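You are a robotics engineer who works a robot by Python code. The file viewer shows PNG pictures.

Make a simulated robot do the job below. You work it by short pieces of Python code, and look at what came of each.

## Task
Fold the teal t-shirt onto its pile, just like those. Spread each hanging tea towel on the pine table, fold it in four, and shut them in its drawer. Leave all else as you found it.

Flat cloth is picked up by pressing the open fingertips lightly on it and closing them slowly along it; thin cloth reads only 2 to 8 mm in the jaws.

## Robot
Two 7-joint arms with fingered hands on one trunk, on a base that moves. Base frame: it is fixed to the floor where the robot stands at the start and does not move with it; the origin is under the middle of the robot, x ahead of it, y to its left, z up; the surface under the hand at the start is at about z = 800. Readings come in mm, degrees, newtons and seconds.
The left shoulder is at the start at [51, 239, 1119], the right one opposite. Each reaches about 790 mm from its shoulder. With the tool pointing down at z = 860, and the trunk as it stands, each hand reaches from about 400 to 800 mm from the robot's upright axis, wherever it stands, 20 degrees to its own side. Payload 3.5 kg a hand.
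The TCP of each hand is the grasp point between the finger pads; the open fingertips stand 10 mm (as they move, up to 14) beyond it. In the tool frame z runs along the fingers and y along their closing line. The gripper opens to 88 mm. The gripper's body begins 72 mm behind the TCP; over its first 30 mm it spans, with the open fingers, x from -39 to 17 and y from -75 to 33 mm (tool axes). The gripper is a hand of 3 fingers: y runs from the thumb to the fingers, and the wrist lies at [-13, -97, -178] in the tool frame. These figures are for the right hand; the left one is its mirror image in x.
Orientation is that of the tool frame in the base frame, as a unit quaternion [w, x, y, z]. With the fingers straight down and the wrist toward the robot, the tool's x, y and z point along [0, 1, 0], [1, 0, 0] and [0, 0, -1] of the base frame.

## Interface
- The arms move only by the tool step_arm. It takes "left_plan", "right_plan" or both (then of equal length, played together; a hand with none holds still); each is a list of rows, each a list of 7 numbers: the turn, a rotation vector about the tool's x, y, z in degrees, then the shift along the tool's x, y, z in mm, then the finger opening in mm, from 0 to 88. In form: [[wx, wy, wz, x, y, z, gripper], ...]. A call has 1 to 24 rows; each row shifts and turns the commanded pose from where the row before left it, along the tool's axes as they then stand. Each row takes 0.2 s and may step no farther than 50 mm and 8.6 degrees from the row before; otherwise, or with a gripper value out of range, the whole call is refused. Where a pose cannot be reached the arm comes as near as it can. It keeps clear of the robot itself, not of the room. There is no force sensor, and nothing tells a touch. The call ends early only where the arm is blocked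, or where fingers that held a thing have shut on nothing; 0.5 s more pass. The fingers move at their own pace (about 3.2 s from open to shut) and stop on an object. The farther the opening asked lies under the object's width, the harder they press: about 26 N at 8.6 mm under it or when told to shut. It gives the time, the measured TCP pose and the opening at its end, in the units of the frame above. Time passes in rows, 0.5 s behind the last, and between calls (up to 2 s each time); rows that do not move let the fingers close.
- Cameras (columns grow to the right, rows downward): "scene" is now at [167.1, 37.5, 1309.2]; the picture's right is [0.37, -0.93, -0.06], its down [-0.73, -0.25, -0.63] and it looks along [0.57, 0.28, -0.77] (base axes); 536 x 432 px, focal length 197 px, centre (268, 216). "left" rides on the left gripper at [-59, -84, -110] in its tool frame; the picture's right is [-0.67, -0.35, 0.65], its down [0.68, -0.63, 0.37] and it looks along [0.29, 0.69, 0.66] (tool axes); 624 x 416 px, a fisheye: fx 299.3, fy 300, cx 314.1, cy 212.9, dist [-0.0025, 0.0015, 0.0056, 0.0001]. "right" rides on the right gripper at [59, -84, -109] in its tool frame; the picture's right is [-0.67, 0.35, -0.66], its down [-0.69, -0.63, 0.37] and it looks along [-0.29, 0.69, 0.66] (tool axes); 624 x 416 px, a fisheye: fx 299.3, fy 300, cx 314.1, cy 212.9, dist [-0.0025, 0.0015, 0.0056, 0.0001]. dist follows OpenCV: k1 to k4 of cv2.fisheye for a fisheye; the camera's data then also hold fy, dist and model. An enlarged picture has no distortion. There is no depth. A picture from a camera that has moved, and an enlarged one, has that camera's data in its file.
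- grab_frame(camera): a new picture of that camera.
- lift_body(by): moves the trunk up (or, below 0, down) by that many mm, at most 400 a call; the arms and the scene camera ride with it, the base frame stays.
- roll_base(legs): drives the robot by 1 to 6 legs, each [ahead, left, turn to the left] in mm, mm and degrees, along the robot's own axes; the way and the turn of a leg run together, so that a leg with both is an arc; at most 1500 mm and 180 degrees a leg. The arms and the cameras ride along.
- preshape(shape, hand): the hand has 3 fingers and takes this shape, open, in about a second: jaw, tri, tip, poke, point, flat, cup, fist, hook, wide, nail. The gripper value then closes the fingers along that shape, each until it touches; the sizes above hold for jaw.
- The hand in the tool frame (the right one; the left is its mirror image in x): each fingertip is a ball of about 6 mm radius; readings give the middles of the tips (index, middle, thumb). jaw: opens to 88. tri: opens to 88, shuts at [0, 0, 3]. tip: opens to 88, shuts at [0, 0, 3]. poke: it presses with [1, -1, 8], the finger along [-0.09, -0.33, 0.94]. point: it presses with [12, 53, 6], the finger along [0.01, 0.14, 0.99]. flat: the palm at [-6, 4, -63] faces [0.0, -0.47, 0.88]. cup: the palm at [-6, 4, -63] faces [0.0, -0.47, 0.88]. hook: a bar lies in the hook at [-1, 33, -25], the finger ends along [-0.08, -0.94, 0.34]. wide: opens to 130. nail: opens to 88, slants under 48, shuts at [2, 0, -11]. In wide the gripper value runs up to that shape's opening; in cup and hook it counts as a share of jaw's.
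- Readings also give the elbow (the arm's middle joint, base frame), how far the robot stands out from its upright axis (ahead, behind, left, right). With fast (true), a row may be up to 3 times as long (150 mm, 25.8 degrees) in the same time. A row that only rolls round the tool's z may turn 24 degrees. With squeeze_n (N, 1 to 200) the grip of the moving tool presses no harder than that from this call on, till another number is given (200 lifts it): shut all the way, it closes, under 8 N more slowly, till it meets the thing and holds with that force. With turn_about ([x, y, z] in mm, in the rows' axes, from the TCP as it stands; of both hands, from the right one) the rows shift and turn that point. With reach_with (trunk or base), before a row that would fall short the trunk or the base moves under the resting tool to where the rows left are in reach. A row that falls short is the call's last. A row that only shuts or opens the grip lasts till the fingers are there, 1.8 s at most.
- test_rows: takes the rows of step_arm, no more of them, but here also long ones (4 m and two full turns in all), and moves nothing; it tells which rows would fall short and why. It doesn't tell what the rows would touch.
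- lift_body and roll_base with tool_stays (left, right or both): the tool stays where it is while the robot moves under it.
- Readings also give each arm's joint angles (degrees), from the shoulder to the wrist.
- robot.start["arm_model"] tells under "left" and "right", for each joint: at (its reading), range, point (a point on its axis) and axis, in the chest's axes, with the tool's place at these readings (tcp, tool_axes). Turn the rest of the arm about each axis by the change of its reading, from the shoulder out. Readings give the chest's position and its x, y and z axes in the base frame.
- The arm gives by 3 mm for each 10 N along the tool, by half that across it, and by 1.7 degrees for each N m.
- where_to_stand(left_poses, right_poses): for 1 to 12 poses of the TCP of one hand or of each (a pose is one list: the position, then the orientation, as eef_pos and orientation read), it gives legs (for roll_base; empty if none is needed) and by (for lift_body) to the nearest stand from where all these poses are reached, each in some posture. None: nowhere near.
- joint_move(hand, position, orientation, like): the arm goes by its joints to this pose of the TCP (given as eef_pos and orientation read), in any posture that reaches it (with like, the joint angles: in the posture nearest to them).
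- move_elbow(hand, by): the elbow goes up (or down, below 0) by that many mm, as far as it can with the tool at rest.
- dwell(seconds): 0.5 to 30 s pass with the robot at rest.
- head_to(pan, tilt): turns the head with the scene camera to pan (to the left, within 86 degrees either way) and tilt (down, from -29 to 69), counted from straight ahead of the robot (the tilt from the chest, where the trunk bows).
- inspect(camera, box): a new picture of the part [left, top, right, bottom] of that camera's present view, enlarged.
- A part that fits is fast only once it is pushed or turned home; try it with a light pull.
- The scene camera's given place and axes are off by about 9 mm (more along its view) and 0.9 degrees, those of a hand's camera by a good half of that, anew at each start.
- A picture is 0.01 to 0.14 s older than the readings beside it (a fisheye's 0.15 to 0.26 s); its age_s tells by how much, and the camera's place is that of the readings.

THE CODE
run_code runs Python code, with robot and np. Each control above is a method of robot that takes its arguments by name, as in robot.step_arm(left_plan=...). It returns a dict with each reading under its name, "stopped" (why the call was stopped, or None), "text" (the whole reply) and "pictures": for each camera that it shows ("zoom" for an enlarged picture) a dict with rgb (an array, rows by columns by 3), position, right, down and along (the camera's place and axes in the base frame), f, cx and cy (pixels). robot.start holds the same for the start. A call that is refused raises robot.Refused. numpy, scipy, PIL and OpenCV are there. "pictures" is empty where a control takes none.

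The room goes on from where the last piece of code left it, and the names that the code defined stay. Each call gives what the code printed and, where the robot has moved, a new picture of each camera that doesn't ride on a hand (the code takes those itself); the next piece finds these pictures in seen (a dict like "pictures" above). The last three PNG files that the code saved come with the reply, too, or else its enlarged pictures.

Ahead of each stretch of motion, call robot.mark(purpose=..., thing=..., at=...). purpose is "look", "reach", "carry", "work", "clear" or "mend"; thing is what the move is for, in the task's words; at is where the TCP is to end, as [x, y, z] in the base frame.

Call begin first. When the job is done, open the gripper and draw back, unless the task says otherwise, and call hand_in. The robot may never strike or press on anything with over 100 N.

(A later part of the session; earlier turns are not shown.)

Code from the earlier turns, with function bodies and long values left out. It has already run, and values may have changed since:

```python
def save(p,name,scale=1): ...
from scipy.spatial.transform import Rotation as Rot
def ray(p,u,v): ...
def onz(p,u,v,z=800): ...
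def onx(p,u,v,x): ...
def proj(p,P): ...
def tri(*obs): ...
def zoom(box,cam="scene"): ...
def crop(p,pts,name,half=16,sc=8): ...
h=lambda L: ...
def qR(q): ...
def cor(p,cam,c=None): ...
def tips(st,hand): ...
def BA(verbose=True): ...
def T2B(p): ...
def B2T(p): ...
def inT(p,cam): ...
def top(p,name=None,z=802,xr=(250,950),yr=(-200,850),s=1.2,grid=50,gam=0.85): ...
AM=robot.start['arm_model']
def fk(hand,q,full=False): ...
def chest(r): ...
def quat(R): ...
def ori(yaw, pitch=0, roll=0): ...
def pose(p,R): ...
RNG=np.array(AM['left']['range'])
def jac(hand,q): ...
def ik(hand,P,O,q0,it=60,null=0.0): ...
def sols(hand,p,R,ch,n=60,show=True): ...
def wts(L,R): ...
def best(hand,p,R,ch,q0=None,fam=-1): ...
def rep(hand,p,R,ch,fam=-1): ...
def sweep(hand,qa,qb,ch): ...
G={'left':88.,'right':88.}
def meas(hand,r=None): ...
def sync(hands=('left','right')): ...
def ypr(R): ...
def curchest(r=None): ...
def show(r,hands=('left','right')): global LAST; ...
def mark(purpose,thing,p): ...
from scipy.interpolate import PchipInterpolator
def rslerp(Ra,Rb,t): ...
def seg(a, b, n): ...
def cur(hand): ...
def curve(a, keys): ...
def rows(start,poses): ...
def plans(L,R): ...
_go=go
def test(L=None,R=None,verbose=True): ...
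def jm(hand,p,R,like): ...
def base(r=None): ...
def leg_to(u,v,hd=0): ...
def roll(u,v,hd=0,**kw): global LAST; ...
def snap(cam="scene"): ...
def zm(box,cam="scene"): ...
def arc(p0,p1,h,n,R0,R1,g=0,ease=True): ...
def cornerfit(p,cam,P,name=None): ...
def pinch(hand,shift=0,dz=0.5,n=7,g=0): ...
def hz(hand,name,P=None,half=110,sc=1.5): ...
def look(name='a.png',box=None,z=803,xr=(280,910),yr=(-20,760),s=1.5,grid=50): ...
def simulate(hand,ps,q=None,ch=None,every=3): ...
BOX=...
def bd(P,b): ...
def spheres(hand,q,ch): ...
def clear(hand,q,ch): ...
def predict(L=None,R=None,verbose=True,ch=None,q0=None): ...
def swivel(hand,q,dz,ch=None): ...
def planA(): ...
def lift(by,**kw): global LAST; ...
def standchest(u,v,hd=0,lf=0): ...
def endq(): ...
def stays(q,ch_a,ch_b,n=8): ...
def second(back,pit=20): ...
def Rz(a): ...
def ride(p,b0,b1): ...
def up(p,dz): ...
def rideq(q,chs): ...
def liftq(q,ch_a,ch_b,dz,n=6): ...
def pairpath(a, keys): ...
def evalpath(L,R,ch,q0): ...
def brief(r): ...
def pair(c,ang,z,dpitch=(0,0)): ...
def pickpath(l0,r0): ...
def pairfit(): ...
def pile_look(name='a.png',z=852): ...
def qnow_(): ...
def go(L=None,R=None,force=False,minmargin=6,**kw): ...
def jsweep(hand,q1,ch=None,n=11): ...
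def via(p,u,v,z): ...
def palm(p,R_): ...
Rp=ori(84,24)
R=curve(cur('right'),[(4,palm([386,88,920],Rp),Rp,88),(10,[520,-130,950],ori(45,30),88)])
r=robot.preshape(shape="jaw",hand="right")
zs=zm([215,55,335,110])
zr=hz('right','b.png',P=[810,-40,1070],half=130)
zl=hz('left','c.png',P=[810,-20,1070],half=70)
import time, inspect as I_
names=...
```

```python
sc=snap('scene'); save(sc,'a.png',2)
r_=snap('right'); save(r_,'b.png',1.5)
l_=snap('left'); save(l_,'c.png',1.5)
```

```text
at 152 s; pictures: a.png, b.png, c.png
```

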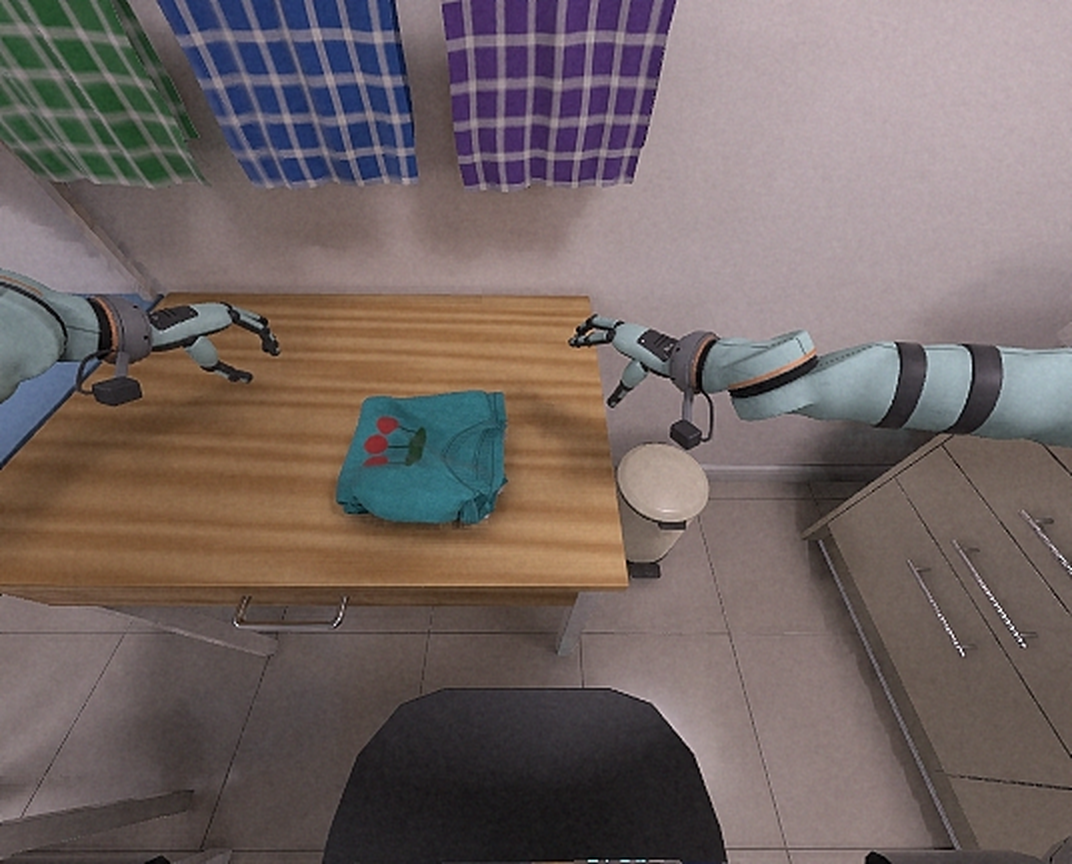

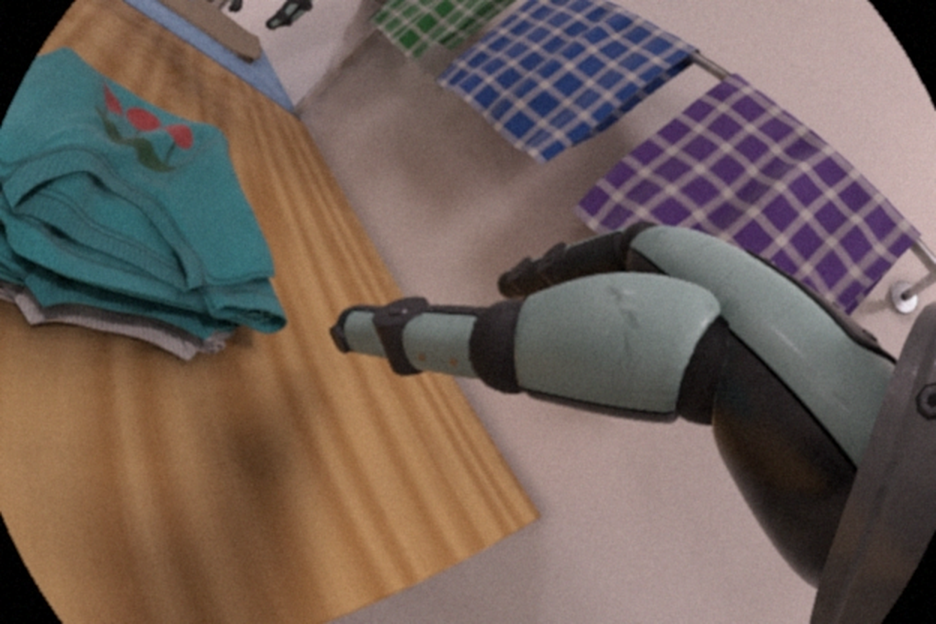

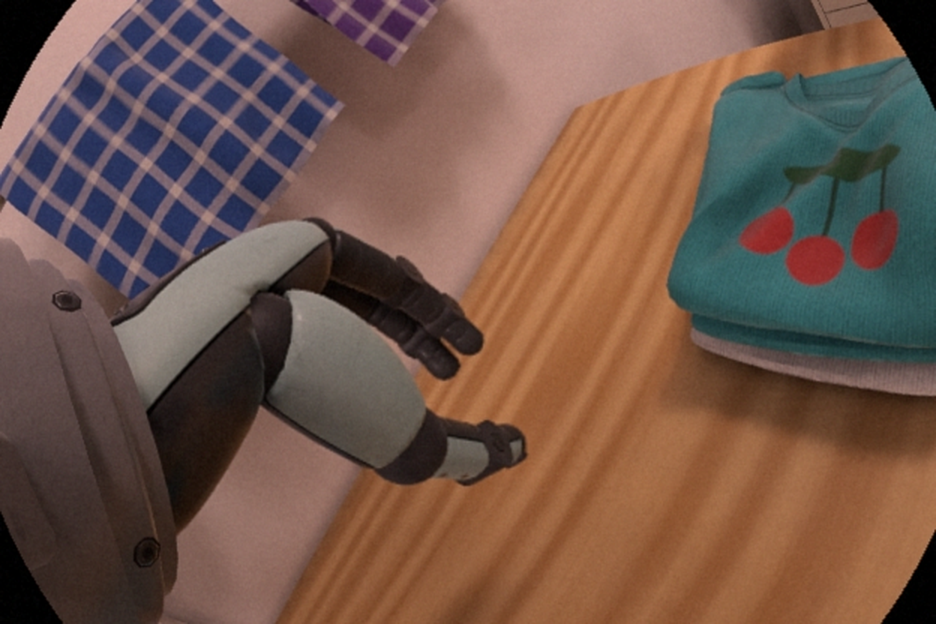

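```python
print('purple L',tri((zs,158/2,554/2),(zr,202/1.5,468/1.5),(zl,417/1.5,560/1.5)))
print('purple R',tri((zs,904/2,517/2),(zl,750/1.5,19/1.5)))
print('blue R',tri((zr,170/1.5,414/1.5),(zl,273/1.5,685/1.5),(sc,418/2,180/2)))
print('blue L',tri((zr,46/1.5,307/1.5),(sc,251/2,186/2)))
print('purple top L', tri((r_,734/1.5,73/1.5),(r_,734/1.5,73.1/1.5)) if False else onx(r_,734/1.5,73/1.5,820), 'top R',onx(r_,917/1.5,233/1.5,820))
print('blue top R',onx(r_,697/1.5,48/1.5,820), onx(l_,5/1.5,195/1.5,820))
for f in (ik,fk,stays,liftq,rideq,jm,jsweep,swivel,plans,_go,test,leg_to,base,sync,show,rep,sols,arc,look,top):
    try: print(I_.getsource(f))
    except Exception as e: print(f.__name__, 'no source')
print(RNG)
```

```text
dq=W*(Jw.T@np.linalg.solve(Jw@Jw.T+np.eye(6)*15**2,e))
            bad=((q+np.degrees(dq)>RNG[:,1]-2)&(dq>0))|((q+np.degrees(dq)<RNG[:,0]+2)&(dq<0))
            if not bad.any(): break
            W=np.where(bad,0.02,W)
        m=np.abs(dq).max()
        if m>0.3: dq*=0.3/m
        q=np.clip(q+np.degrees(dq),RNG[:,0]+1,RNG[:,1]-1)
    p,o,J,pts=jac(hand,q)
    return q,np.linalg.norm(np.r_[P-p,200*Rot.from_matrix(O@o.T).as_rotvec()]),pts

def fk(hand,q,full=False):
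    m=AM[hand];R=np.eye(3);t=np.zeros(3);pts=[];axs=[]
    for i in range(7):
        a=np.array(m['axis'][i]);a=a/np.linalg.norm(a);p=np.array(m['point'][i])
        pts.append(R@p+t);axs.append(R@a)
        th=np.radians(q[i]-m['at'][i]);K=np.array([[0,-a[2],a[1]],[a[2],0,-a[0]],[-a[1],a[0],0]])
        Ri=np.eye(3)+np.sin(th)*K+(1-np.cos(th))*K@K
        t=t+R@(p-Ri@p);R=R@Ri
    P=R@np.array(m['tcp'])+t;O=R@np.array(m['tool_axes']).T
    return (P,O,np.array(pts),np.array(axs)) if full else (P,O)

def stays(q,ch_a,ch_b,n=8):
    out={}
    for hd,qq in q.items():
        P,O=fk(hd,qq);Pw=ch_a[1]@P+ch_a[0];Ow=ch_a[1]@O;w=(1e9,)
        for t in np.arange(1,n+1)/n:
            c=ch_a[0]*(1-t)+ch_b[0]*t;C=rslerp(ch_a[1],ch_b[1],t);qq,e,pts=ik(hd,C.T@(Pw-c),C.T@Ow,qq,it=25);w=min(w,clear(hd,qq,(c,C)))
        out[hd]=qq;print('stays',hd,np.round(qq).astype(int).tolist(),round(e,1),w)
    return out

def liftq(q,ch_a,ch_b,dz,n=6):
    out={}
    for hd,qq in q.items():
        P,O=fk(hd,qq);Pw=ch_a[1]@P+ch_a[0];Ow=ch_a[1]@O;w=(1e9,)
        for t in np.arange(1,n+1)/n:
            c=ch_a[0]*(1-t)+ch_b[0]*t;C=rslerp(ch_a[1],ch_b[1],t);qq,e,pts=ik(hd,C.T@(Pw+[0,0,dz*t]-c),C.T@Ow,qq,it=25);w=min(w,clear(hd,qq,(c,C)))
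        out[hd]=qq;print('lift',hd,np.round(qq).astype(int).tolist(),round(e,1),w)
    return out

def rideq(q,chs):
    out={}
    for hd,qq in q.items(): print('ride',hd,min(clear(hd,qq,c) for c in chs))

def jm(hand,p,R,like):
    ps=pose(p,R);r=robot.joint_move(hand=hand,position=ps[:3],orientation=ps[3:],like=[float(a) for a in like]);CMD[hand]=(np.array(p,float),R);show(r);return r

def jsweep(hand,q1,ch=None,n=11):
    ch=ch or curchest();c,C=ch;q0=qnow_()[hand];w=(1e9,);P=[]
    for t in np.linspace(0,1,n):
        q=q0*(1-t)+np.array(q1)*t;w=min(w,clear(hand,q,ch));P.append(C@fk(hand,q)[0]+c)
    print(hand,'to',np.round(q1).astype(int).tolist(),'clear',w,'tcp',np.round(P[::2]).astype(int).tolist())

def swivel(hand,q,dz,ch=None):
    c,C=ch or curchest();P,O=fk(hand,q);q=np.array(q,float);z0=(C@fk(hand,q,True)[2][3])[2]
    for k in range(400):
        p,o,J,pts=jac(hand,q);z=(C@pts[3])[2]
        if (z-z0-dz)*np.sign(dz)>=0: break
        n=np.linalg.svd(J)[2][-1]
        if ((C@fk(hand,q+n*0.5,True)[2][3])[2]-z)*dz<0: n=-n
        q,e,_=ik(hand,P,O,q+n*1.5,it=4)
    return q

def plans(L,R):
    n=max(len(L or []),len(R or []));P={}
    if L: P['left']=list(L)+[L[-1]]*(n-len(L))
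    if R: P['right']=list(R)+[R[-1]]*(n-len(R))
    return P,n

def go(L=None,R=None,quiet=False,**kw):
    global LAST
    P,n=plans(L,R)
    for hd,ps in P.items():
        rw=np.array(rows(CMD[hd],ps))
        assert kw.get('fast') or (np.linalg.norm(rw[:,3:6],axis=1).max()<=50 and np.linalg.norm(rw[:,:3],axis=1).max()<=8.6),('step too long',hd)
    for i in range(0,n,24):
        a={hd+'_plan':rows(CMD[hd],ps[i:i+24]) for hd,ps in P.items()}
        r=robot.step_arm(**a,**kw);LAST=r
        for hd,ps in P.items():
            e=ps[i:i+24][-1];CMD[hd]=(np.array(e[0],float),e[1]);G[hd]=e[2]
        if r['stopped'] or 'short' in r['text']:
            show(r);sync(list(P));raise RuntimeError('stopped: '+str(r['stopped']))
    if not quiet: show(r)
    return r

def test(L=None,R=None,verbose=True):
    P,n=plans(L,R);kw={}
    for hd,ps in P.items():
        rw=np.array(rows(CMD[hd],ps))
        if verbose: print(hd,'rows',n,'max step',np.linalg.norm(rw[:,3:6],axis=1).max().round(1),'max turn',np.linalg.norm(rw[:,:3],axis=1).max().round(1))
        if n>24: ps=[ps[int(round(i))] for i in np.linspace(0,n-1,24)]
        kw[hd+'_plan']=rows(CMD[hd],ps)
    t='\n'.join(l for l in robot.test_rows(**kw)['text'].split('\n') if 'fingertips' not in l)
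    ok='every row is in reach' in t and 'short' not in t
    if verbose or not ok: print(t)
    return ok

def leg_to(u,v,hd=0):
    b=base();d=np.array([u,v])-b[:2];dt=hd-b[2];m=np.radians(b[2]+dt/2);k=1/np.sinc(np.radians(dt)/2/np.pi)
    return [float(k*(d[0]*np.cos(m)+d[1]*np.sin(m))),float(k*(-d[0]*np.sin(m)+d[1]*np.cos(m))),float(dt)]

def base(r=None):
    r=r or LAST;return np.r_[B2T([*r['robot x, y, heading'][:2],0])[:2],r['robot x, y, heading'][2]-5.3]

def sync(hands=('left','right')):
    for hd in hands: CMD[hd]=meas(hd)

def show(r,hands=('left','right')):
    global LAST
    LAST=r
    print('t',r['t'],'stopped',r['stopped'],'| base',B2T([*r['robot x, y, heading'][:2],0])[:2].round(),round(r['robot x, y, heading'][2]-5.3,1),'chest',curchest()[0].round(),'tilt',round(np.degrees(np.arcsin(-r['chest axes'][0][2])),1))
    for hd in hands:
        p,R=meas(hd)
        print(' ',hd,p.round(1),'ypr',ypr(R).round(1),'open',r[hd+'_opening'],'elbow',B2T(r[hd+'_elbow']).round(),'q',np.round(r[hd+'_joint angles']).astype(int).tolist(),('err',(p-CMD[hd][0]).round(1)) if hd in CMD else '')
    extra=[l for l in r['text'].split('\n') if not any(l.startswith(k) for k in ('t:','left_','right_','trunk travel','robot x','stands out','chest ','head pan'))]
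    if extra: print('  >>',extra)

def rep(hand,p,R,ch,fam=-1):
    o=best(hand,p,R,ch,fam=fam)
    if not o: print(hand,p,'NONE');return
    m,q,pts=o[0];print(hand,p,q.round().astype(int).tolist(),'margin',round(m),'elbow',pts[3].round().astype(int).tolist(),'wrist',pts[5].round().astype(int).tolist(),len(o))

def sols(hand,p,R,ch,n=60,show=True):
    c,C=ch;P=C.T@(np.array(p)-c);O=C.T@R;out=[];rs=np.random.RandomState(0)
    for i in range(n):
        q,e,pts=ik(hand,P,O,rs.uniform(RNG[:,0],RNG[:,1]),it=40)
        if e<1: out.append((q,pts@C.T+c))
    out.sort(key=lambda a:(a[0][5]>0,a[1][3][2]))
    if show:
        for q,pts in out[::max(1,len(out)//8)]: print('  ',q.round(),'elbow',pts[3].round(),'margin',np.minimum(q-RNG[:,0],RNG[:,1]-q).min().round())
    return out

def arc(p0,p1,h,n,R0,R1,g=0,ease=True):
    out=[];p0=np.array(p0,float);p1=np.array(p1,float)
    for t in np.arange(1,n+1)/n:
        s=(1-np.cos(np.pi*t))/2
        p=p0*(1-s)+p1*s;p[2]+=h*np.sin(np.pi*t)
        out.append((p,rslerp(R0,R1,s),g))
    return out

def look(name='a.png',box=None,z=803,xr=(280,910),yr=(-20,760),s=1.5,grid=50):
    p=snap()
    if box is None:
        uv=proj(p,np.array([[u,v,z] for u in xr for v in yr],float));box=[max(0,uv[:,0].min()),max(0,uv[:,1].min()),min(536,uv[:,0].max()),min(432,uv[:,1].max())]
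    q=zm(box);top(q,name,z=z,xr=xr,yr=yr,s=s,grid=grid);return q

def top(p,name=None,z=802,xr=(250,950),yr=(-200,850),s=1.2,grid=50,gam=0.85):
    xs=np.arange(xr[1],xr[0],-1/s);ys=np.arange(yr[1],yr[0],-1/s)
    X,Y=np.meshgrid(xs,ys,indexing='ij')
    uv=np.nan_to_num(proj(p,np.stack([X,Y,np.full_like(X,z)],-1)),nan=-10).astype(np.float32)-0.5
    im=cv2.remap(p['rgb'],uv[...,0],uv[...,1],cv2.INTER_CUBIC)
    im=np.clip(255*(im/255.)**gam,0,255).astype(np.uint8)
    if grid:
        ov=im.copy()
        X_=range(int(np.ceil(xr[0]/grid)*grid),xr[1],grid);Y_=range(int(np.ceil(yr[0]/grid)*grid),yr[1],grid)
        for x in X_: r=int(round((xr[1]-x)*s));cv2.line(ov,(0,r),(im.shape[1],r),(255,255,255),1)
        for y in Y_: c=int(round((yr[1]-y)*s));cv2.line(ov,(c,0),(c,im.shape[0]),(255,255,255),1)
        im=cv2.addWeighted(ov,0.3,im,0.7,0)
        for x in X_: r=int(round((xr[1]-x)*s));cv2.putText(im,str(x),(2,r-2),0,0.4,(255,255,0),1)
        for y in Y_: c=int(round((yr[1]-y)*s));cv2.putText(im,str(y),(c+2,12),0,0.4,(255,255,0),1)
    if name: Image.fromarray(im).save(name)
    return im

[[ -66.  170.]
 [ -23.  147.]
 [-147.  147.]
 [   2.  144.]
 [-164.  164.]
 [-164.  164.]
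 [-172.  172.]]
at 152 s; pictures: none, as the robot has not moved
```

```python
print('purple L',tri((zs,158/2,554/2),(zr,202/1.5,468/1.5),(zl,417/1.5,560/1.5)))
print('purple R',tri((zs,904/2,517/2),(zl,750/1.5,19/1.5)))
print('blue R',tri((zr,170/1.5,414/1.5),(zl,273/1.5,685/1.5),(sc,418/2,180/2)))
print('blue L',tri((zr,46/1.5,307/1.5),(sc,251/2,186/2)))
print('purple top L', onx(r_,734/1.5,73/1.5,820), 'top R',onx(r_,917/1.5,233/1.5,820))
print('blue top R',onx(r_,697/1.5,48/1.5,820), onx(l_,5/1.5,195/1.5,820))
save(zs,'a.png',2);save(zr,'b.png',1.5);save(zl,'c.png',1.5)
```

```text
purple L (array([ 808.8,   64.1, 1047.3]), [1.0, 2.0, 1.2])
purple R (array([ 809.2, -190.5, 1060. ]), [0.5, 0.5])
blue R (array([ 808.7,  133.2, 1061.7]), [1.8, 2.7, 1.0])
blue L (array([ 817.2,  393. , 1051.2]), [2.3, 2.3])
purple top L [ 820.           67.56424926 1315.08165544] top R [ 820.         -203.37363627 1312.2868515 ]
blue top R [ 820.          128.20750574 1317.32115151] [ 820.          386.88769781 1297.15961673]
at 152 s; pictures: a.png, b.png, c.png
```

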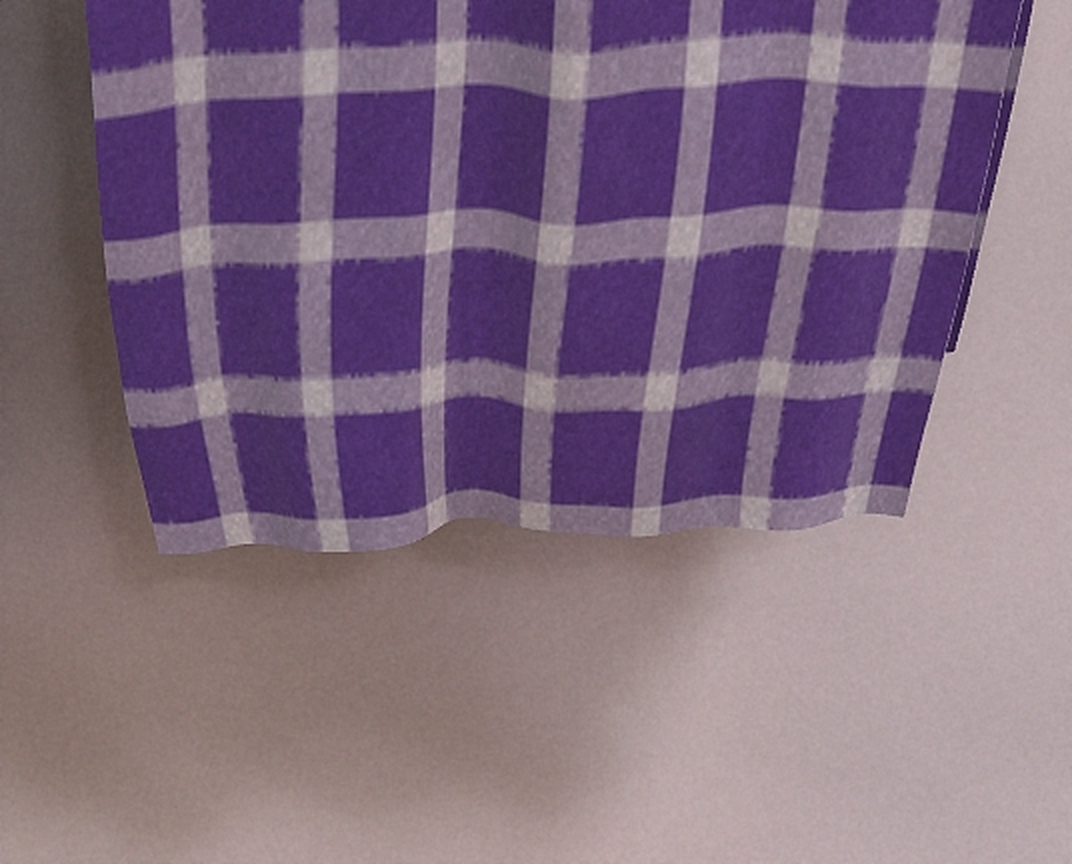

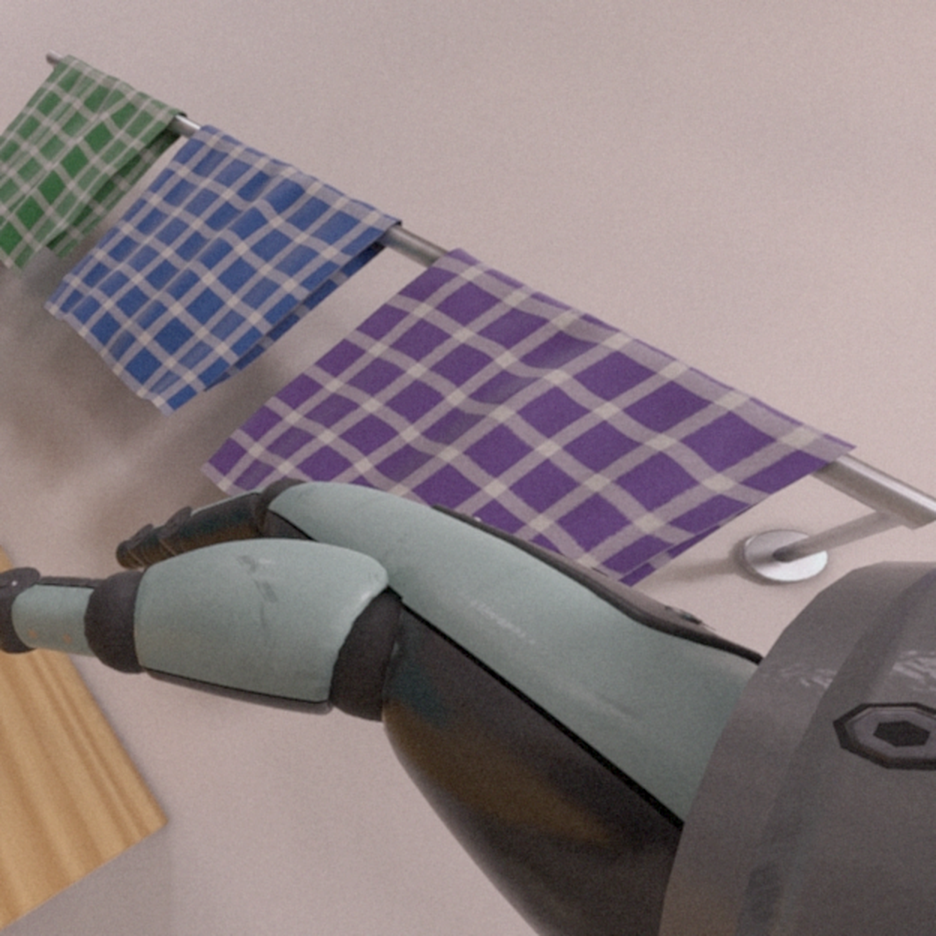

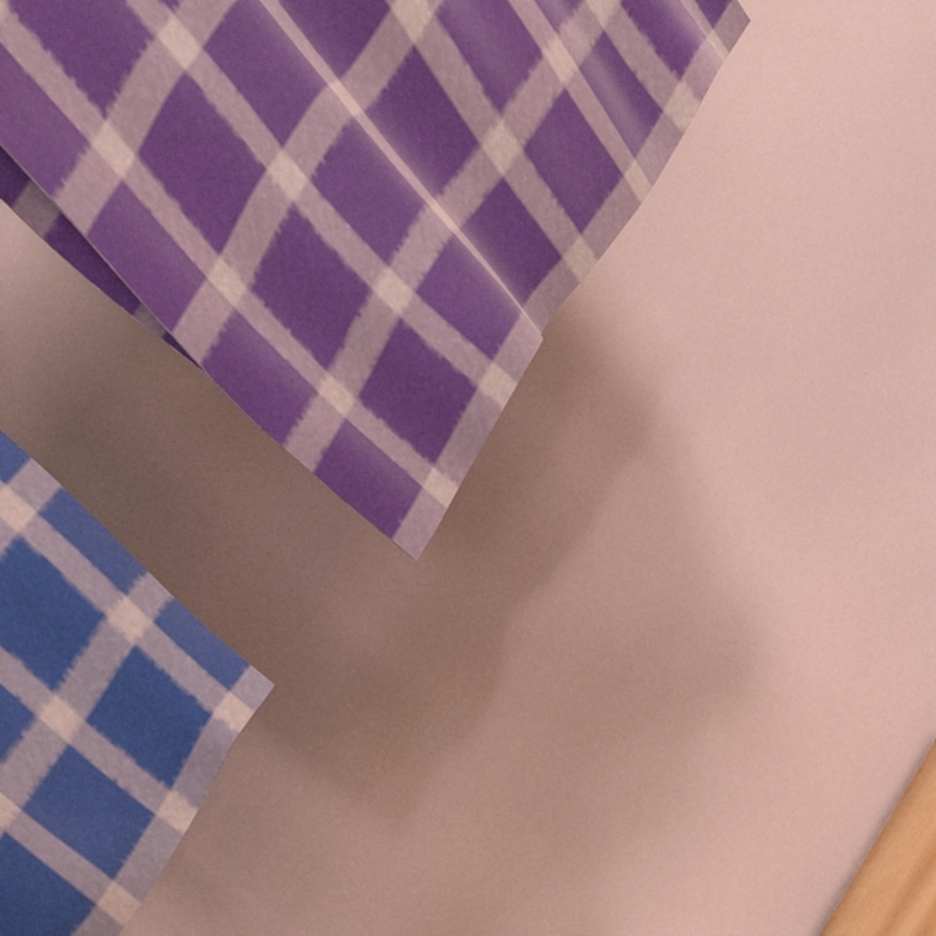

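```python
def gori(hand,al=38,ph=45):
    s=1 if hand=='right' else -1;al,ph=np.radians([al,ph]);U=np.array([1.,0,0]);d=np.array([0,s*np.cos(ph),np.sin(ph)])
    z=np.cos(al)*U+np.sin(al)*d;y=-np.sin(al)*U+np.cos(al)*d
    return np.stack([np.cross(y,z),y,z],1)
def autocurve(a,keys,step=42,turn=7.6):
    # keys: [(p,R,g)] -> rows per key from distance and turn
    out=[];prev=a
    for k in keys:
        n=max(1,np.linalg.norm(np.array(k[0])-prev[0])/step,np.degrees(Rot.from_matrix(k[1]@prev[1].T).magnitude())/turn);out.append(n);prev=k
    return np.array(out)
def both(aL,aR,kL,kR,step=40,turn=7.6,nmin=None):
    n=np.ceil(np.maximum(autocurve(aL,kL,step,turn),autocurve(aR,kR,step,turn))).astype(int)
    if nmin is not None: n=np.maximum(n,nmin)
    return curve(aL,[(i,)+tuple(k) for i,k in zip(n,kL)]),curve(aR,[(i,)+tuple(k) for i,k in zip(n,kR)])
def one(a,ks,step=40,turn=7.6,nmin=None):
    n=np.ceil(autocurve(a,ks,step,turn)).astype(int)
    if nmin is not None: n=np.maximum(n,nmin)
    return curve(a,[(i,)+tuple(k) for i,k in zip(n,ks)])
LF=0
class Sim:
    def __init__(s,o=None,v=True):
        if o is None: s.b=base().copy();s.lf=LF;s.q={k:np.array(x,float) for k,x in qnow_().items()};s.p={h_:cur(h_) for h_ in ('left','right')}
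        else: s.b=o.b.copy();s.lf=o.lf;s.q=dict(o.q);s.p=dict(o.p)
        s.v=v;s.worst=dict(err=0,margin=999,dq=0,clear=999,aa=999)
    def ch(s): return standchest(*s.b,s.lf)
    def note(s,nm,err,mg,dq,cl,aa=999):
        w=s.worst;w['err']=max(w['err'],err);w['margin']=min(w['margin'],mg);w['dq']=max(w['dq'],dq);w['clear']=min(w['clear'],cl[0]);w['aa']=min(w['aa'],aa)
        if s.v:
            c,C=s.ch();print(f'{nm}: err {err:.1f} margin {mg:.0f} dq {dq:.0f} clear {cl} aa {aa:.0f}',*[f"| {h_[0]} {np.round(s.q[h_]).astype(int).tolist()} el {np.round(C@fk(h_,s.q[h_],True)[2][3]+c).astype(int).tolist()}" for h_ in ('left','right')])
    def arms(s,L=None,R=None,nm='arms'):
        e=evalpath(L,R,s.ch(),s.q);s.q.update(e['q']);ch=s.ch();s.e=e
        if L: s.p['left']=L[-1]
        if R: s.p['right']=R[-1]
        n=max(len(L or []),len(R or []));QL=e['Q'].get('left',[s.q['left']]*n);QR=e['Q'].get('right',[s.q['right']]*n);aa=999
        for i in list(range(0,n,3))+[n-1]:
            A=spheres('left',QL[i],ch);B=spheres('right',QR[i],ch)
            aa=min(aa,(np.linalg.norm(np.array([a[0] for a in A])[:,None]-np.array([b[0] for b in B])[None],axis=2)-np.array([a[1] for a in A])[:,None]-np.array([b[1] for b in B])[None]).min())
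        s.note(f'{nm}[{n}]',e['err'],e['margin'],e['dq'],e['clear'][::-1],aa)
    def keys(s,kL=None,kR=None,nm='arms',**kw):
        if kL and kR: L,R=both(s.p['left'],s.p['right'],kL,kR,**kw)
        else: L=one(s.p['left'],kL,**kw) if kL else None;R=one(s.p['right'],kR,**kw) if kR else None
        s.arms(L,R,nm);return L,R
    def body(s,b=None,lf=None,stay=(),n=6,nm='body'):
        b0,l0=s.b.copy(),s.lf;b1=b0 if b is None else np.array(b,float);l1=l0 if lf is None else lf;p0=dict(s.p);z0=s.ch()[0][2];em=0;mg=999;w=(999,)
        for t in np.arange(1,n+1)/n:
            s.b=b0*(1-t)+b1*t;s.lf=l0*(1-t)+l1*t;c,C=s.ch()
            for h_ in s.q:
                s.p[h_]=p0[h_] if h_ in stay else up(ride(p0[h_],b0,s.b),s.lf-l0)
                s.q[h_],e,_=ik(h_,C.T@(s.p[h_][0]-c),C.T@s.p[h_][1],s.q[h_],it=20);em=max(em,e);mg=min(mg,np.minimum(s.q[h_]-RNG[:,0],RNG[:,1]-s.q[h_]).min());w=min(w,clear(h_,s.q[h_],(c,C)))
        s.note(nm,em,mg,0,w)
A_=lambda *a:np.array(a,float)
def cpos(hand,c,ins=14): return np.array(c,float)+[0,ins*(1 if hand=='right' else -1),ins]
PL,PR=A_(809,64,1047),A_(809,-190.5,1060)
for lf in (-60,-100):
  for al,ph in ((38,45),(45,45),(45,30)):
    print(lf,al,ph)
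    for h_,c in (('left',PL),('right',PR)):
        for fam in (-1,1): rep(h_,cpos(h_,c),gori(h_,al,ph),standchest(40,-63,0,lf),fam)
```

```text
-60 38 45
left [ 809.   50. 1061.] [83, 11, 39, 28, 140, -94, -145] margin 24 elbow [442, 164, 955] wrist [728, 190, 939] 2
left [ 809.   50. 1061.] [94, 34, -95, 29, 42, 95, -50] margin 27 elbow [453, 222, 1013] wrist [728, 190, 939] 7
right [ 809.  -176.5 1074. ] [83, 11, 37, 31, 140, -91, -144] margin 24 elbow [442, -291, 954] wrist [728, -317, 952] 2
right [ 809.  -176.5 1074. ] [91, 36, -76, 32, 28, 87, -45] margin 30 elbow [450, -361, 1006] wrist [728, -317, 952] 7
-60 45 45
left [ 809.   50. 1061.] NONE
left [ 809.   50. 1061.] NONE
right [ 809.  -176.5 1074. ] NONE
right [ 809.  -176.5 1074. ] NONE
-60 45 30
left [ 809.   50. 1061.] NONE
left [ 809.   50. 1061.] NONE
right [ 809.  -176.5 1074. ] NONE
right [ 809.  -176.5 1074. ] NONE
-100 38 45
left [ 809.   50. 1061.] [81, 9, 33, 49, 137, -83, -136] margin 27 elbow [450, 153, 879] wrist [728, 190, 939] 5
left [ 809.   50. 1061.] [102, 47, -93, 50, 46, 86, -53] margin 48 elbow [462, 272, 1007] wrist [728, 190, 939] 7
right [ 809.  -176.5 1074. ] [82, 10, 32, 50, 136, -81, -135] margin 28 elbow [452, -282, 883] wrist [729, -317, 952] 5
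right [ 809.  -176.5 1074. ] [103, 48, -93, 51, 47, 84, -52] margin 49 elbow [461, -402, 1014] wrist [728, -317, 952] 7
-100 45 45
left [ 809.   50. 1061.] [89, 13, 39, 32, 143, -100, -138] margin 21 elbow [466, 164, 921] wrist [752, 196, 933] 4
left [ 809.   50. 1061.] [96, 38, -72, 32, 20, 93, -43] margin 30 elbow [469, 236, 971] wrist [751, 196, 933] 7
right [ 809.  -176.5 1074. ] [89, 13, 38, 33, 143, -97, -137] margin 21 elbow [467, -292, 923] wrist [752, -323, 946] 5
right [ 809.  -176.5 1074. ] [97, 39, -73, 34, 21, 91, -42] margin 32 elbow [470, -369, 977] wrist [751, -323, 946] 7
-100 45 30
left [ 809.   50. 1061.] [90, 18, 33, 34, 136, -101, -132] margin 28 elbow [470, 184, 935] wrist [752, 225, 975] 5
left [ 809.   50. 1061.] [105, 44, -97, 34, 27, 94, -43] margin 32 elbow [468, 251, 1017] wrist [751, 225, 975] 7
right [ 809.  -176.5 1074. ] [91, 18, 32, 34, 135, -100, -131] margin 29 elbow [471, -311, 940] wrist [752, -351, 988] 5
right [ 809.  -176.5 1074. ] [107, 44, -98, 35, 28, 92, -42] margin 33 elbow [468, -381, 1024] wrist [751, -351, 988] 7
at 152 s; pictures: none, as the robot has not moved
```

```python
def pregrasp(h_,c,al=40,ph=45,back=45,g=54):
    R_=gori(h_,al,ph);p=cpos(h_,c);return (p-R_[:,2]*back,R_,g)
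def cycle(s,cl,cr,vc,lane=400,bv=385,half=122,hp=50,hr=30):
    RL,RR=gori('left',40),gori('right',40)
    s.keys([(cpos('left',cl),RL,54)],[(cpos('right',cr),RR,54)],'in')
    s.keys([(A_(690,vc+half,1190),ori(0,100,35),0),(A_(500,vc+half,1375),ori(0,hp+25,hr),0)],[(A_(690,vc-half,1190),ori(0,100,-35),0),(A_(500,vc-half,1375),ori(0,hp+25,-hr),0)],'pull')
    s.body((-90,s.b[1],0),nm='back');s.body((-175,bv,0),nm='side')
    s.keys([(A_(290,lane+half,1120),ori(0,hp,hr),0),(A_(330,lane+half,930),ori(0,hp-15,hr),0)],[(A_(290,lane-half,1120),ori(0,hp,-hr),0),(A_(330,lane-half,930),ori(0,hp-15,-hr),0)],'down')
    s.body((35,bv,0),nm='fwd')
    s.keys([(A_(760,lane+half,830),ori(0,10,15),0),(A_(800,lane+half,820),ori(0,10,15),25)],[(A_(760,lane-half,830),ori(0,10,-15),0),(A_(800,lane-half,820),ori(0,10,-15),25)],'lay')
s=Sim()
s.body((40,-63,0),nm='roll')
s.body(lf=-100,stay=('left','right'),nm='lift')
s.keys([pregrasp('left',PL)],[pregrasp('right',PR)],'pre')
print(np.round(s.e['Q']['left']).astype(int),np.round(s.e['Q']['right']).astype(int))
cycle(s,PL,PR,-63)
```

```text
roll: err 0.0 margin 23 dq 0 clear (149, 'cam', 'pile') aa 999 | l [25, 73, -2, 107, 100, -63, 10] el [198, 455, 1037] | r [81, 72, -81, 121, 24, -26, 81] el [326, -528, 1135]
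lift: err 0.0 margin 10 dq 0 clear (146, 'upper', 'pile') aa 999 | l [21, 90, 21, 112, 117, -69, 19] el [218, 472, 1000] | r [112, 87, -84, 134, 53, -32, 73] el [335, -542, 1097]
pre[15]: err 0.3 margin 11 dq 26 clear (-65, 'table') aa 329 | l [70, 14, 20, 61, 150, -78, -137] el [426, 189, 836] | r [70, 20, 9, 62, -59, 70, -2] el [427, -344, 842]
[[  24   86   20  115  110  -64   16]
 [  26   83   17  117  103  -59   14]
 [  29   78   15  119   95  -54   11]
 [  32   73   13  120   88  -50    7]
 [  34   68   11  120   83  -45    1]
 [  36   63    8  119   78  -40   -7]
 [  38   58    6  117   77  -33  -17]
 [  40   55    2  114   80  -25  -31]
 [  43   55   -3  110   93  -16  -55]
 [  46   43    1  105  110  -23  -81]
 [  49   32    7   99  120  -34  -97]
 [  53   24   11   92  128  -44 -110]
 [  58   18   15   84  136  -55 -121]
 [  64   15   18   73  143  -66 -130]
 [  70   14   20   61  150  -78 -137]] [[108  87 -81 133  42 -31  76]
 [102  86 -77 132  31 -30  80]
 [ 96  86 -72 131  20 -29  83]
 [ 90  84 -66 129   8 -28  85]
 [ 83  82 -60 126  -3 -26  88]
 [ 76  79 -53 123 -15 -23  89]
 [ 70  74 -46 119 -27 -19  91]
 [ 63  68 -37 115 -41 -13  91]
 [ 57  57 -25 110 -56  -2  88]
 [ 53  41 -12 104 -67  15  75]
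 [ 54  31  -3  97 -67  28  56]
 [ 56  25   2  90 -64  39  40]
 [ 60  22   5  82 -62  49  25]
 [ 64  20   8  73 -60  59  12]
 [ 70  20   9  62 -59  70  -2]]
in[2]: err 0.0 margin 13 dq 9 clear (-65, 'pile') aa 288 | l [81, 15, 21, 45, 151, -81, -142] el [453, 177, 884] | r [80, 20, 8, 46, -60, 74, -9] el [454, -325, 889]
pull[17]: err 119.0 margin 1 dq 63 clear (-65, 'pile') aa -109 | l [109, -22, 11, 98, 65, 61, -171] el [395, -40, 983] | r [109, -22, 10, 97, 65, 62, -171] el [395, -89, 984]
back: err 119.0 margin 1 dq 0 clear (36, 'upper', 'pile') aa 999 | l [109, -22, 11, 98, 65, 61, -171] el [265, -40, 983] | r [109, -22, 10, 97, 65, 62, -171] el [265, -89, 984]
side: err 119.0 margin 1 dq 0 clear (74, 'upper', 'pile') aa 999 | l [109, -22, 11, 98, 65, 61, -171] el [180, 408, 983] | r [109, -22, 10, 97, 65, 62, -171] el [180, 359, 984]
down[12]: err 140.5 margin 1 dq 11 clear (56, 'table') aa -107 | l [14, -22, -32, 129, 74, 60, -171] el [-70, 493, 722] | r [17, -22, -35, 126, 71, 65, -171] el [-60, 277, 722]
fwd: err 89.8 margin 1 dq 0 clear (-13, 'fore', 'table') aa 999 | l [14, -22, -32, 129, 74, 60, -171] el [140, 493, 722] | r [17, -22, -35, 126, 71, 65, -171] el [150, 277, 722]
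lay[9]: err 97.1 margin 1 dq 67 clear (-65, 'table') aa -76 | l [82, 27, -36, 68, 163, 96, -171] el [452, 657, 900] | r [85, 23, -37, 64, 163, 96, -171] el [457, 136, 907]
at 152 s; pictures: none, as the robot has not moved
```

```python
from scipy.optimize import least_squares
def qfit(hand,ch,p,R_,qref,wo=1.0,wq=(0.1,0.1,0.3,0.1,0.3,0.05,0.1),elz=None,q0=None):
    c,C=ch;qref=np.array(qref,float)
    def f(q):
        P,O,pts,_=fk(hand,q,True);r=[*(3*(C@P+c-p)),*(wo*np.degrees(Rot.from_matrix(R_@(C@O).T).as_rotvec())),*(np.array(wq)*(q-qref))]
        if elz is not None: r.append(0.3*((C@pts[3]+c)[2]-elz))
        return r
    q=least_squares(f,np.clip(qref if q0 is None else q0,RNG[:,0]+13,RNG[:,1]-13),bounds=(RNG[:,0]+12,RNG[:,1]-12)).x
    return q
def qshow(hand,q,ch,nm=''):
    c,C=ch;P,O,pts,_=fk(hand,q,True);O=C@O
    print(nm,hand[0],np.round(q).astype(int).tolist(),'p',np.round(C@P+c).astype(int).tolist(),'ypr',ypr(O).round(),'z',O[:,2].round(2),'y',O[:,1].round(2),'el',np.round(C@pts[3]+c).astype(int).tolist(),clear(hand,q,ch))
ch=standchest(40,0,0,-100);q=[103,48,-93,51,47,84,-52]
for nm,p,R_ in [('grasp',A_(809,-115,1070),gori('right',40)),('a',A_(690,-122,1190),ori(0,100,-35)),('b',A_(500,-122,1375),ori(20,70,-30)),('c',A_(505,-122,1120),ori(20,45,-30)),('d',A_(545,-122,930),ori(15,30,-25)),('e',A_(790,-122,825),ori(10,10,-15))]:
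    q=qfit('right',ch,p,R_,q,wo=0.5);qshow('right',q,ch,nm)
print(AM['right'])
```

```text
grasp r [103, 47, -94, 49, 46, 87, -52] p [809, -115, 1070] ypr [ 139.   33. -122.] z [0.78 0.44 0.45] y [-0.63  0.55  0.55] el [463, -334, 1010] (106, 'cam', 'wall')
a r [115, 41, -84, 89, 70, 152, -156] p [690, -122, 1190] ypr [177.  68. 146.] z [ 0.74 -0.59  0.32] y [-0.38  0.02  0.92] el [470, -290, 1069] (99, 'wrist', 'pile')
b r [152, 62, -77, 123, 121, 149, -160] p [500, -122, 1375] ypr [-145.   77.  128.] z [ 0.94 -0.32  0.14] y [-0.19 -0.13  0.97] el [355, -352, 1234] (228, 'upper', 'table')
c r [158, 50, -107, 132, 152, 152, -160] p [564, -103, 1137] ypr [ 32.  52. -65.] z [ 0.76 -0.59 -0.26] y [0.52 0.33 0.78] el [364, -291, 1252] (157, 'cam', 'pile')
d r [146, 20, -134, 132, 152, 152, -160] p [573, -114, 924] ypr [ 45.  13. -90.] z [ 0.7  -0.71  0.01] y [0.69 0.69 0.22] el [423, -157, 1178] (-6, 'wrist', 'pile')
e r [126, 47, -135, 89, 152, 40, -47] p [790, -122, 825] ypr [ 31.  36. -12.] z [ 0.59  0.12 -0.8 ] y [0.7  0.41 0.58] el [452, -319, 1108] (31, 'cam', 'table')
{'at': [123.47, 36.97, -98.34, 126.53, -140.05, 91.54, -85.86], 'range': [[-66.0, 170.0], [-23.0, 147.0], [-147.0, 147.0], [2.0, 144.0], [-164.0, 164.0], [-164.0, 164.0], [-172.0, 172.0]], 'point': [[37.3, -174.8, 0.6], [53.9, -233.1, 30.0], [124.7, -248.6, 84.0], [300.3, -258.3, 203.8], [308.4, -170.6, 165.9], [273.9, -8.9, 63.7], [314.2, -8.7, 26.2]], 'axis': [[-0.0004, -0.9558, 0.294], [0.5534, -0.2451, -0.7961], [0.7836, -0.1708, 0.5973], [-0.5066, 0.3809, 0.7735], [-0.1775, 0.8319, -0.5258], [-0.2216, -0.0612, -0.9732], [0.7324, 0.0024, -0.6809]], 'slides': [False, False, False, False, False, False, False], 'tcp': [400.4, 4.3, -94.4], 'tool_axes': [[-0.0017, 1.0, 0.0017], [0.9845, 0.0013, 0.1752],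 [0.1752, 0.002, -0.9845]]}
at 152 s; pictures: none, as the robot has not moved
```

```python
ch=standchest(40,0,0,-100);q=[103,48,-93,51,47,84,-52];KQ=[]
for nm,p,R_ in [('grasp',A_(809,-115,1070),gori('right',40)),('a',A_(690,-122,1190),ori(0,100,35)),('b',A_(500,-122,1375),ori(0,75,35)),('c',A_(505,-122,1120),ori(0,45,35)),('d',A_(545,-122,930),ori(0,25,30)),('e',A_(790,-122,825),ori(0,10,15))]:
    q=qfit('right',ch,p,R_,q,wo=0.7);qshow('right',q,ch,nm);KQ.append(q)
```

```text
grasp r [103, 46, -94, 48, 45, 87, -52] p [809, -115, 1070] ypr [ 139.   33. -123.] z [0.77 0.45 0.45] y [-0.63  0.55  0.55] el [464, -333, 1010] (105, 'cam', 'wall')
a r [113, 74, -90, 98, 79, 68, -27] p [690, -122, 1190] ypr [ 179.   71. -137.] z [0.7  0.67 0.23] y [-0.32  0.    0.95] el [388, -438, 1091] (190, 'palm', 'rail')
b r [158, 93, -78, 116, 75, -38, 81] p [500, -122, 1375] ypr [25. 71. 15.] z [ 0.72  0.61 -0.31] y [0.29 0.14 0.95] el [258, -476, 1181] (235, 'upper', 'table')
c r [139, 99, -78, 132, 109, -52, 78] p [505, -122, 1120] ypr [18. 25. 25.] z [ 0.22  0.52 -0.82] y [0.87 0.28 0.42] el [259, -497, 1142] (226, 'upper', 'table')
d r [107, 91, -78, 132, 91, -43, 82] p [545, -122, 930] ypr [15.  6. 30.] z [-0.04  0.5  -0.87] y [0.96 0.26 0.1 ] el [316, -492, 1091] (171, 'palm', 'table')
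e r [101, 52, -81, 75, 80, -48, 74] p [790, -122, 825] ypr [ 1.  7. 16.] z [ 0.11  0.28 -0.95] y [0.99 0.02 0.12] el [452, -362, 1019] (75, 'palm', 'table')
at 152 s; pictures: none, as the robot has not moved
```

```python
MV=np.diag([1.,-1,1]);MX=np.diag([-1.,1,1])
def mir(R_): return MV@R_@MX
def jpath(hand,ch,qs,n=None,step=40,turn=7.4,g=(0,0),qstep=11):
    c,C=ch;qs=np.array(qs,float);d=np.r_[0,np.cumsum(np.linalg.norm(np.diff(qs,axis=0),axis=1)+1e-6)];f=PchipInterpolator(d/d[-1],qs)
    T=np.linspace(0,1,121);F=[fk(hand,f(t)) for t in T]
    w=[max(np.linalg.norm(b[0]-a[0])/step,np.degrees(Rot.from_matrix(b[1]@a[1].T).magnitude())/turn,np.abs(f(t1)-f(t0)).max()/qstep) for a,b,t0,t1 in zip(F,F[1:],T,T[1:])]
    S=np.r_[0,np.cumsum(w)];n=n or int(np.ceil(S[-1]));out=[]
    for i in range(1,n+1):
        t=np.interp(S[-1]*i/n,S,T);P,O=fk(hand,f(t));out.append((C@P+c,C@O,g[0]+(g[1]-g[0])*i/n))
    return out
def jboth(ch,qL,qR,gL=(0,0),gR=(0,0),**kw):
    n=max(len(jpath('left',ch,qL,**kw)),len(jpath('right',ch,qR,**kw)))
    return jpath('left',ch,qL,n,g=gL,**kw),jpath('right',ch,qR,n,g=gR,**kw)
s=Sim()
s.body((40,-63,0),nm='roll')
s0=Sim(s)
for first in ('lift','arms'):
    s=Sim(s0);print('---',first)
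    if first=='lift': s.body(lf=-100,stay=('left','right'),nm='lift')
    tg={}
    for h_,c in (('left',PL),('right',PR)):
        p,R_,g=pregrasp(h_,c);tg[h_]=qfit(h_,standchest(40,-63,0,-100),p,R_,[100,48,-85,62,47,80,-52],wo=3);qshow(h_,tg[h_],standchest(40,-63,0,-100))
    L,R=jboth(s.ch(),[s.q['left'],tg['left']],[s.q['right'],tg['right']],(30,54),(88,54));s.arms(L,R,'pre')
    print(np.round([p[0] for p in L[::3]]).astype(int).tolist(),np.round([p[0] for p in R[::3]]).astype(int).tolist())
```

```text
roll: err 0.0 margin 23 dq 0 clear (149, 'cam', 'pile') aa 999 | l [25, 73, -2, 107, 100, -63, 10] el [198, 455, 1037] | r [81, 72, -81, 121, 24, -26, 81] el [326, -528, 1135]
--- lift
lift: err 0.0 margin 10 dq 0 clear (146, 'upper', 'pile') aa 999 | l [21, 90, 21, 112, 117, -69, 19] el [218, 472, 1000] | r [112, 87, -84, 134, 53, -32, 73] el [335, -542, 1097]
 l [96, 54, -88, 62, 41, 87, -58] p [775, 70, 1041] ypr [-140.   33.  123.] z [ 0.77 -0.45  0.45] y [-0.64 -0.54  0.54] el [443, 313, 996] (31, 'fore', 'pile')
 r [97, 55, -87, 63, 42, 85, -57] p [775, -197, 1054] ypr [ 140.   33. -123.] z [0.77 0.45 0.45] y [-0.64  0.54  0.54] el [443, -443, 1002] (121, 'cam', 'table')
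pre[17]: err 0.2 margin 15 dq 22 clear (-65, 'pile') aa 329 | l [71, 12, 25, 61, 146, -80, -135] el [427, 177, 836] | r [76, 45, -39, 62, 5, 65, -32] el [430, -434, 909]
[[608, 284, 960], [705, 282, 957], [777, 258, 960], [812, 208, 976], [812, 147, 1002], [787, 88, 1031]] [[590, -146, 953], [640, -126, 970], [685, -121, 992], [723, -130, 1014], [752, -152, 1034], [771, -184, 1050]]
--- arms
 l [96, 54, -88, 62, 41, 87, -58] p [775, 70, 1041] ypr [-140.   33.  123.] z [ 0.77 -0.45  0.45] y [-0.64 -0.54  0.54] el [443, 313, 996] (31, 'fore', 'pile')
 r [97, 55, -87, 63, 42, 85, -57] p [775, -197, 1054] ypr [ 140.   33. -123.] z [0.77 0.45 0.45] y [-0.64  0.54  0.54] el [443, -443, 1002] (121, 'cam', 'table')
pre[17]: err 0.1 margin 17 dq 17 clear (-8, 'pile') aa 329 | l [71, 13, 23, 61, 147, -79, -136] el [402, 182, 1000] | r [72, 38, -23, 62, -13, 63, -21] el [396, -413, 1044]
[[610, 269, 968], [696, 229, 1005], [749, 190, 1058], [769, 151, 1118], [761, 113, 1179], [729, 79, 1239]] [[584, -149, 955], [621, -131, 992], [656, -124, 1049], [684, -130, 1115], [703, -150, 1184], [711, -183, 1250]]
at 152 s; pictures: none, as the robot has not moved
```

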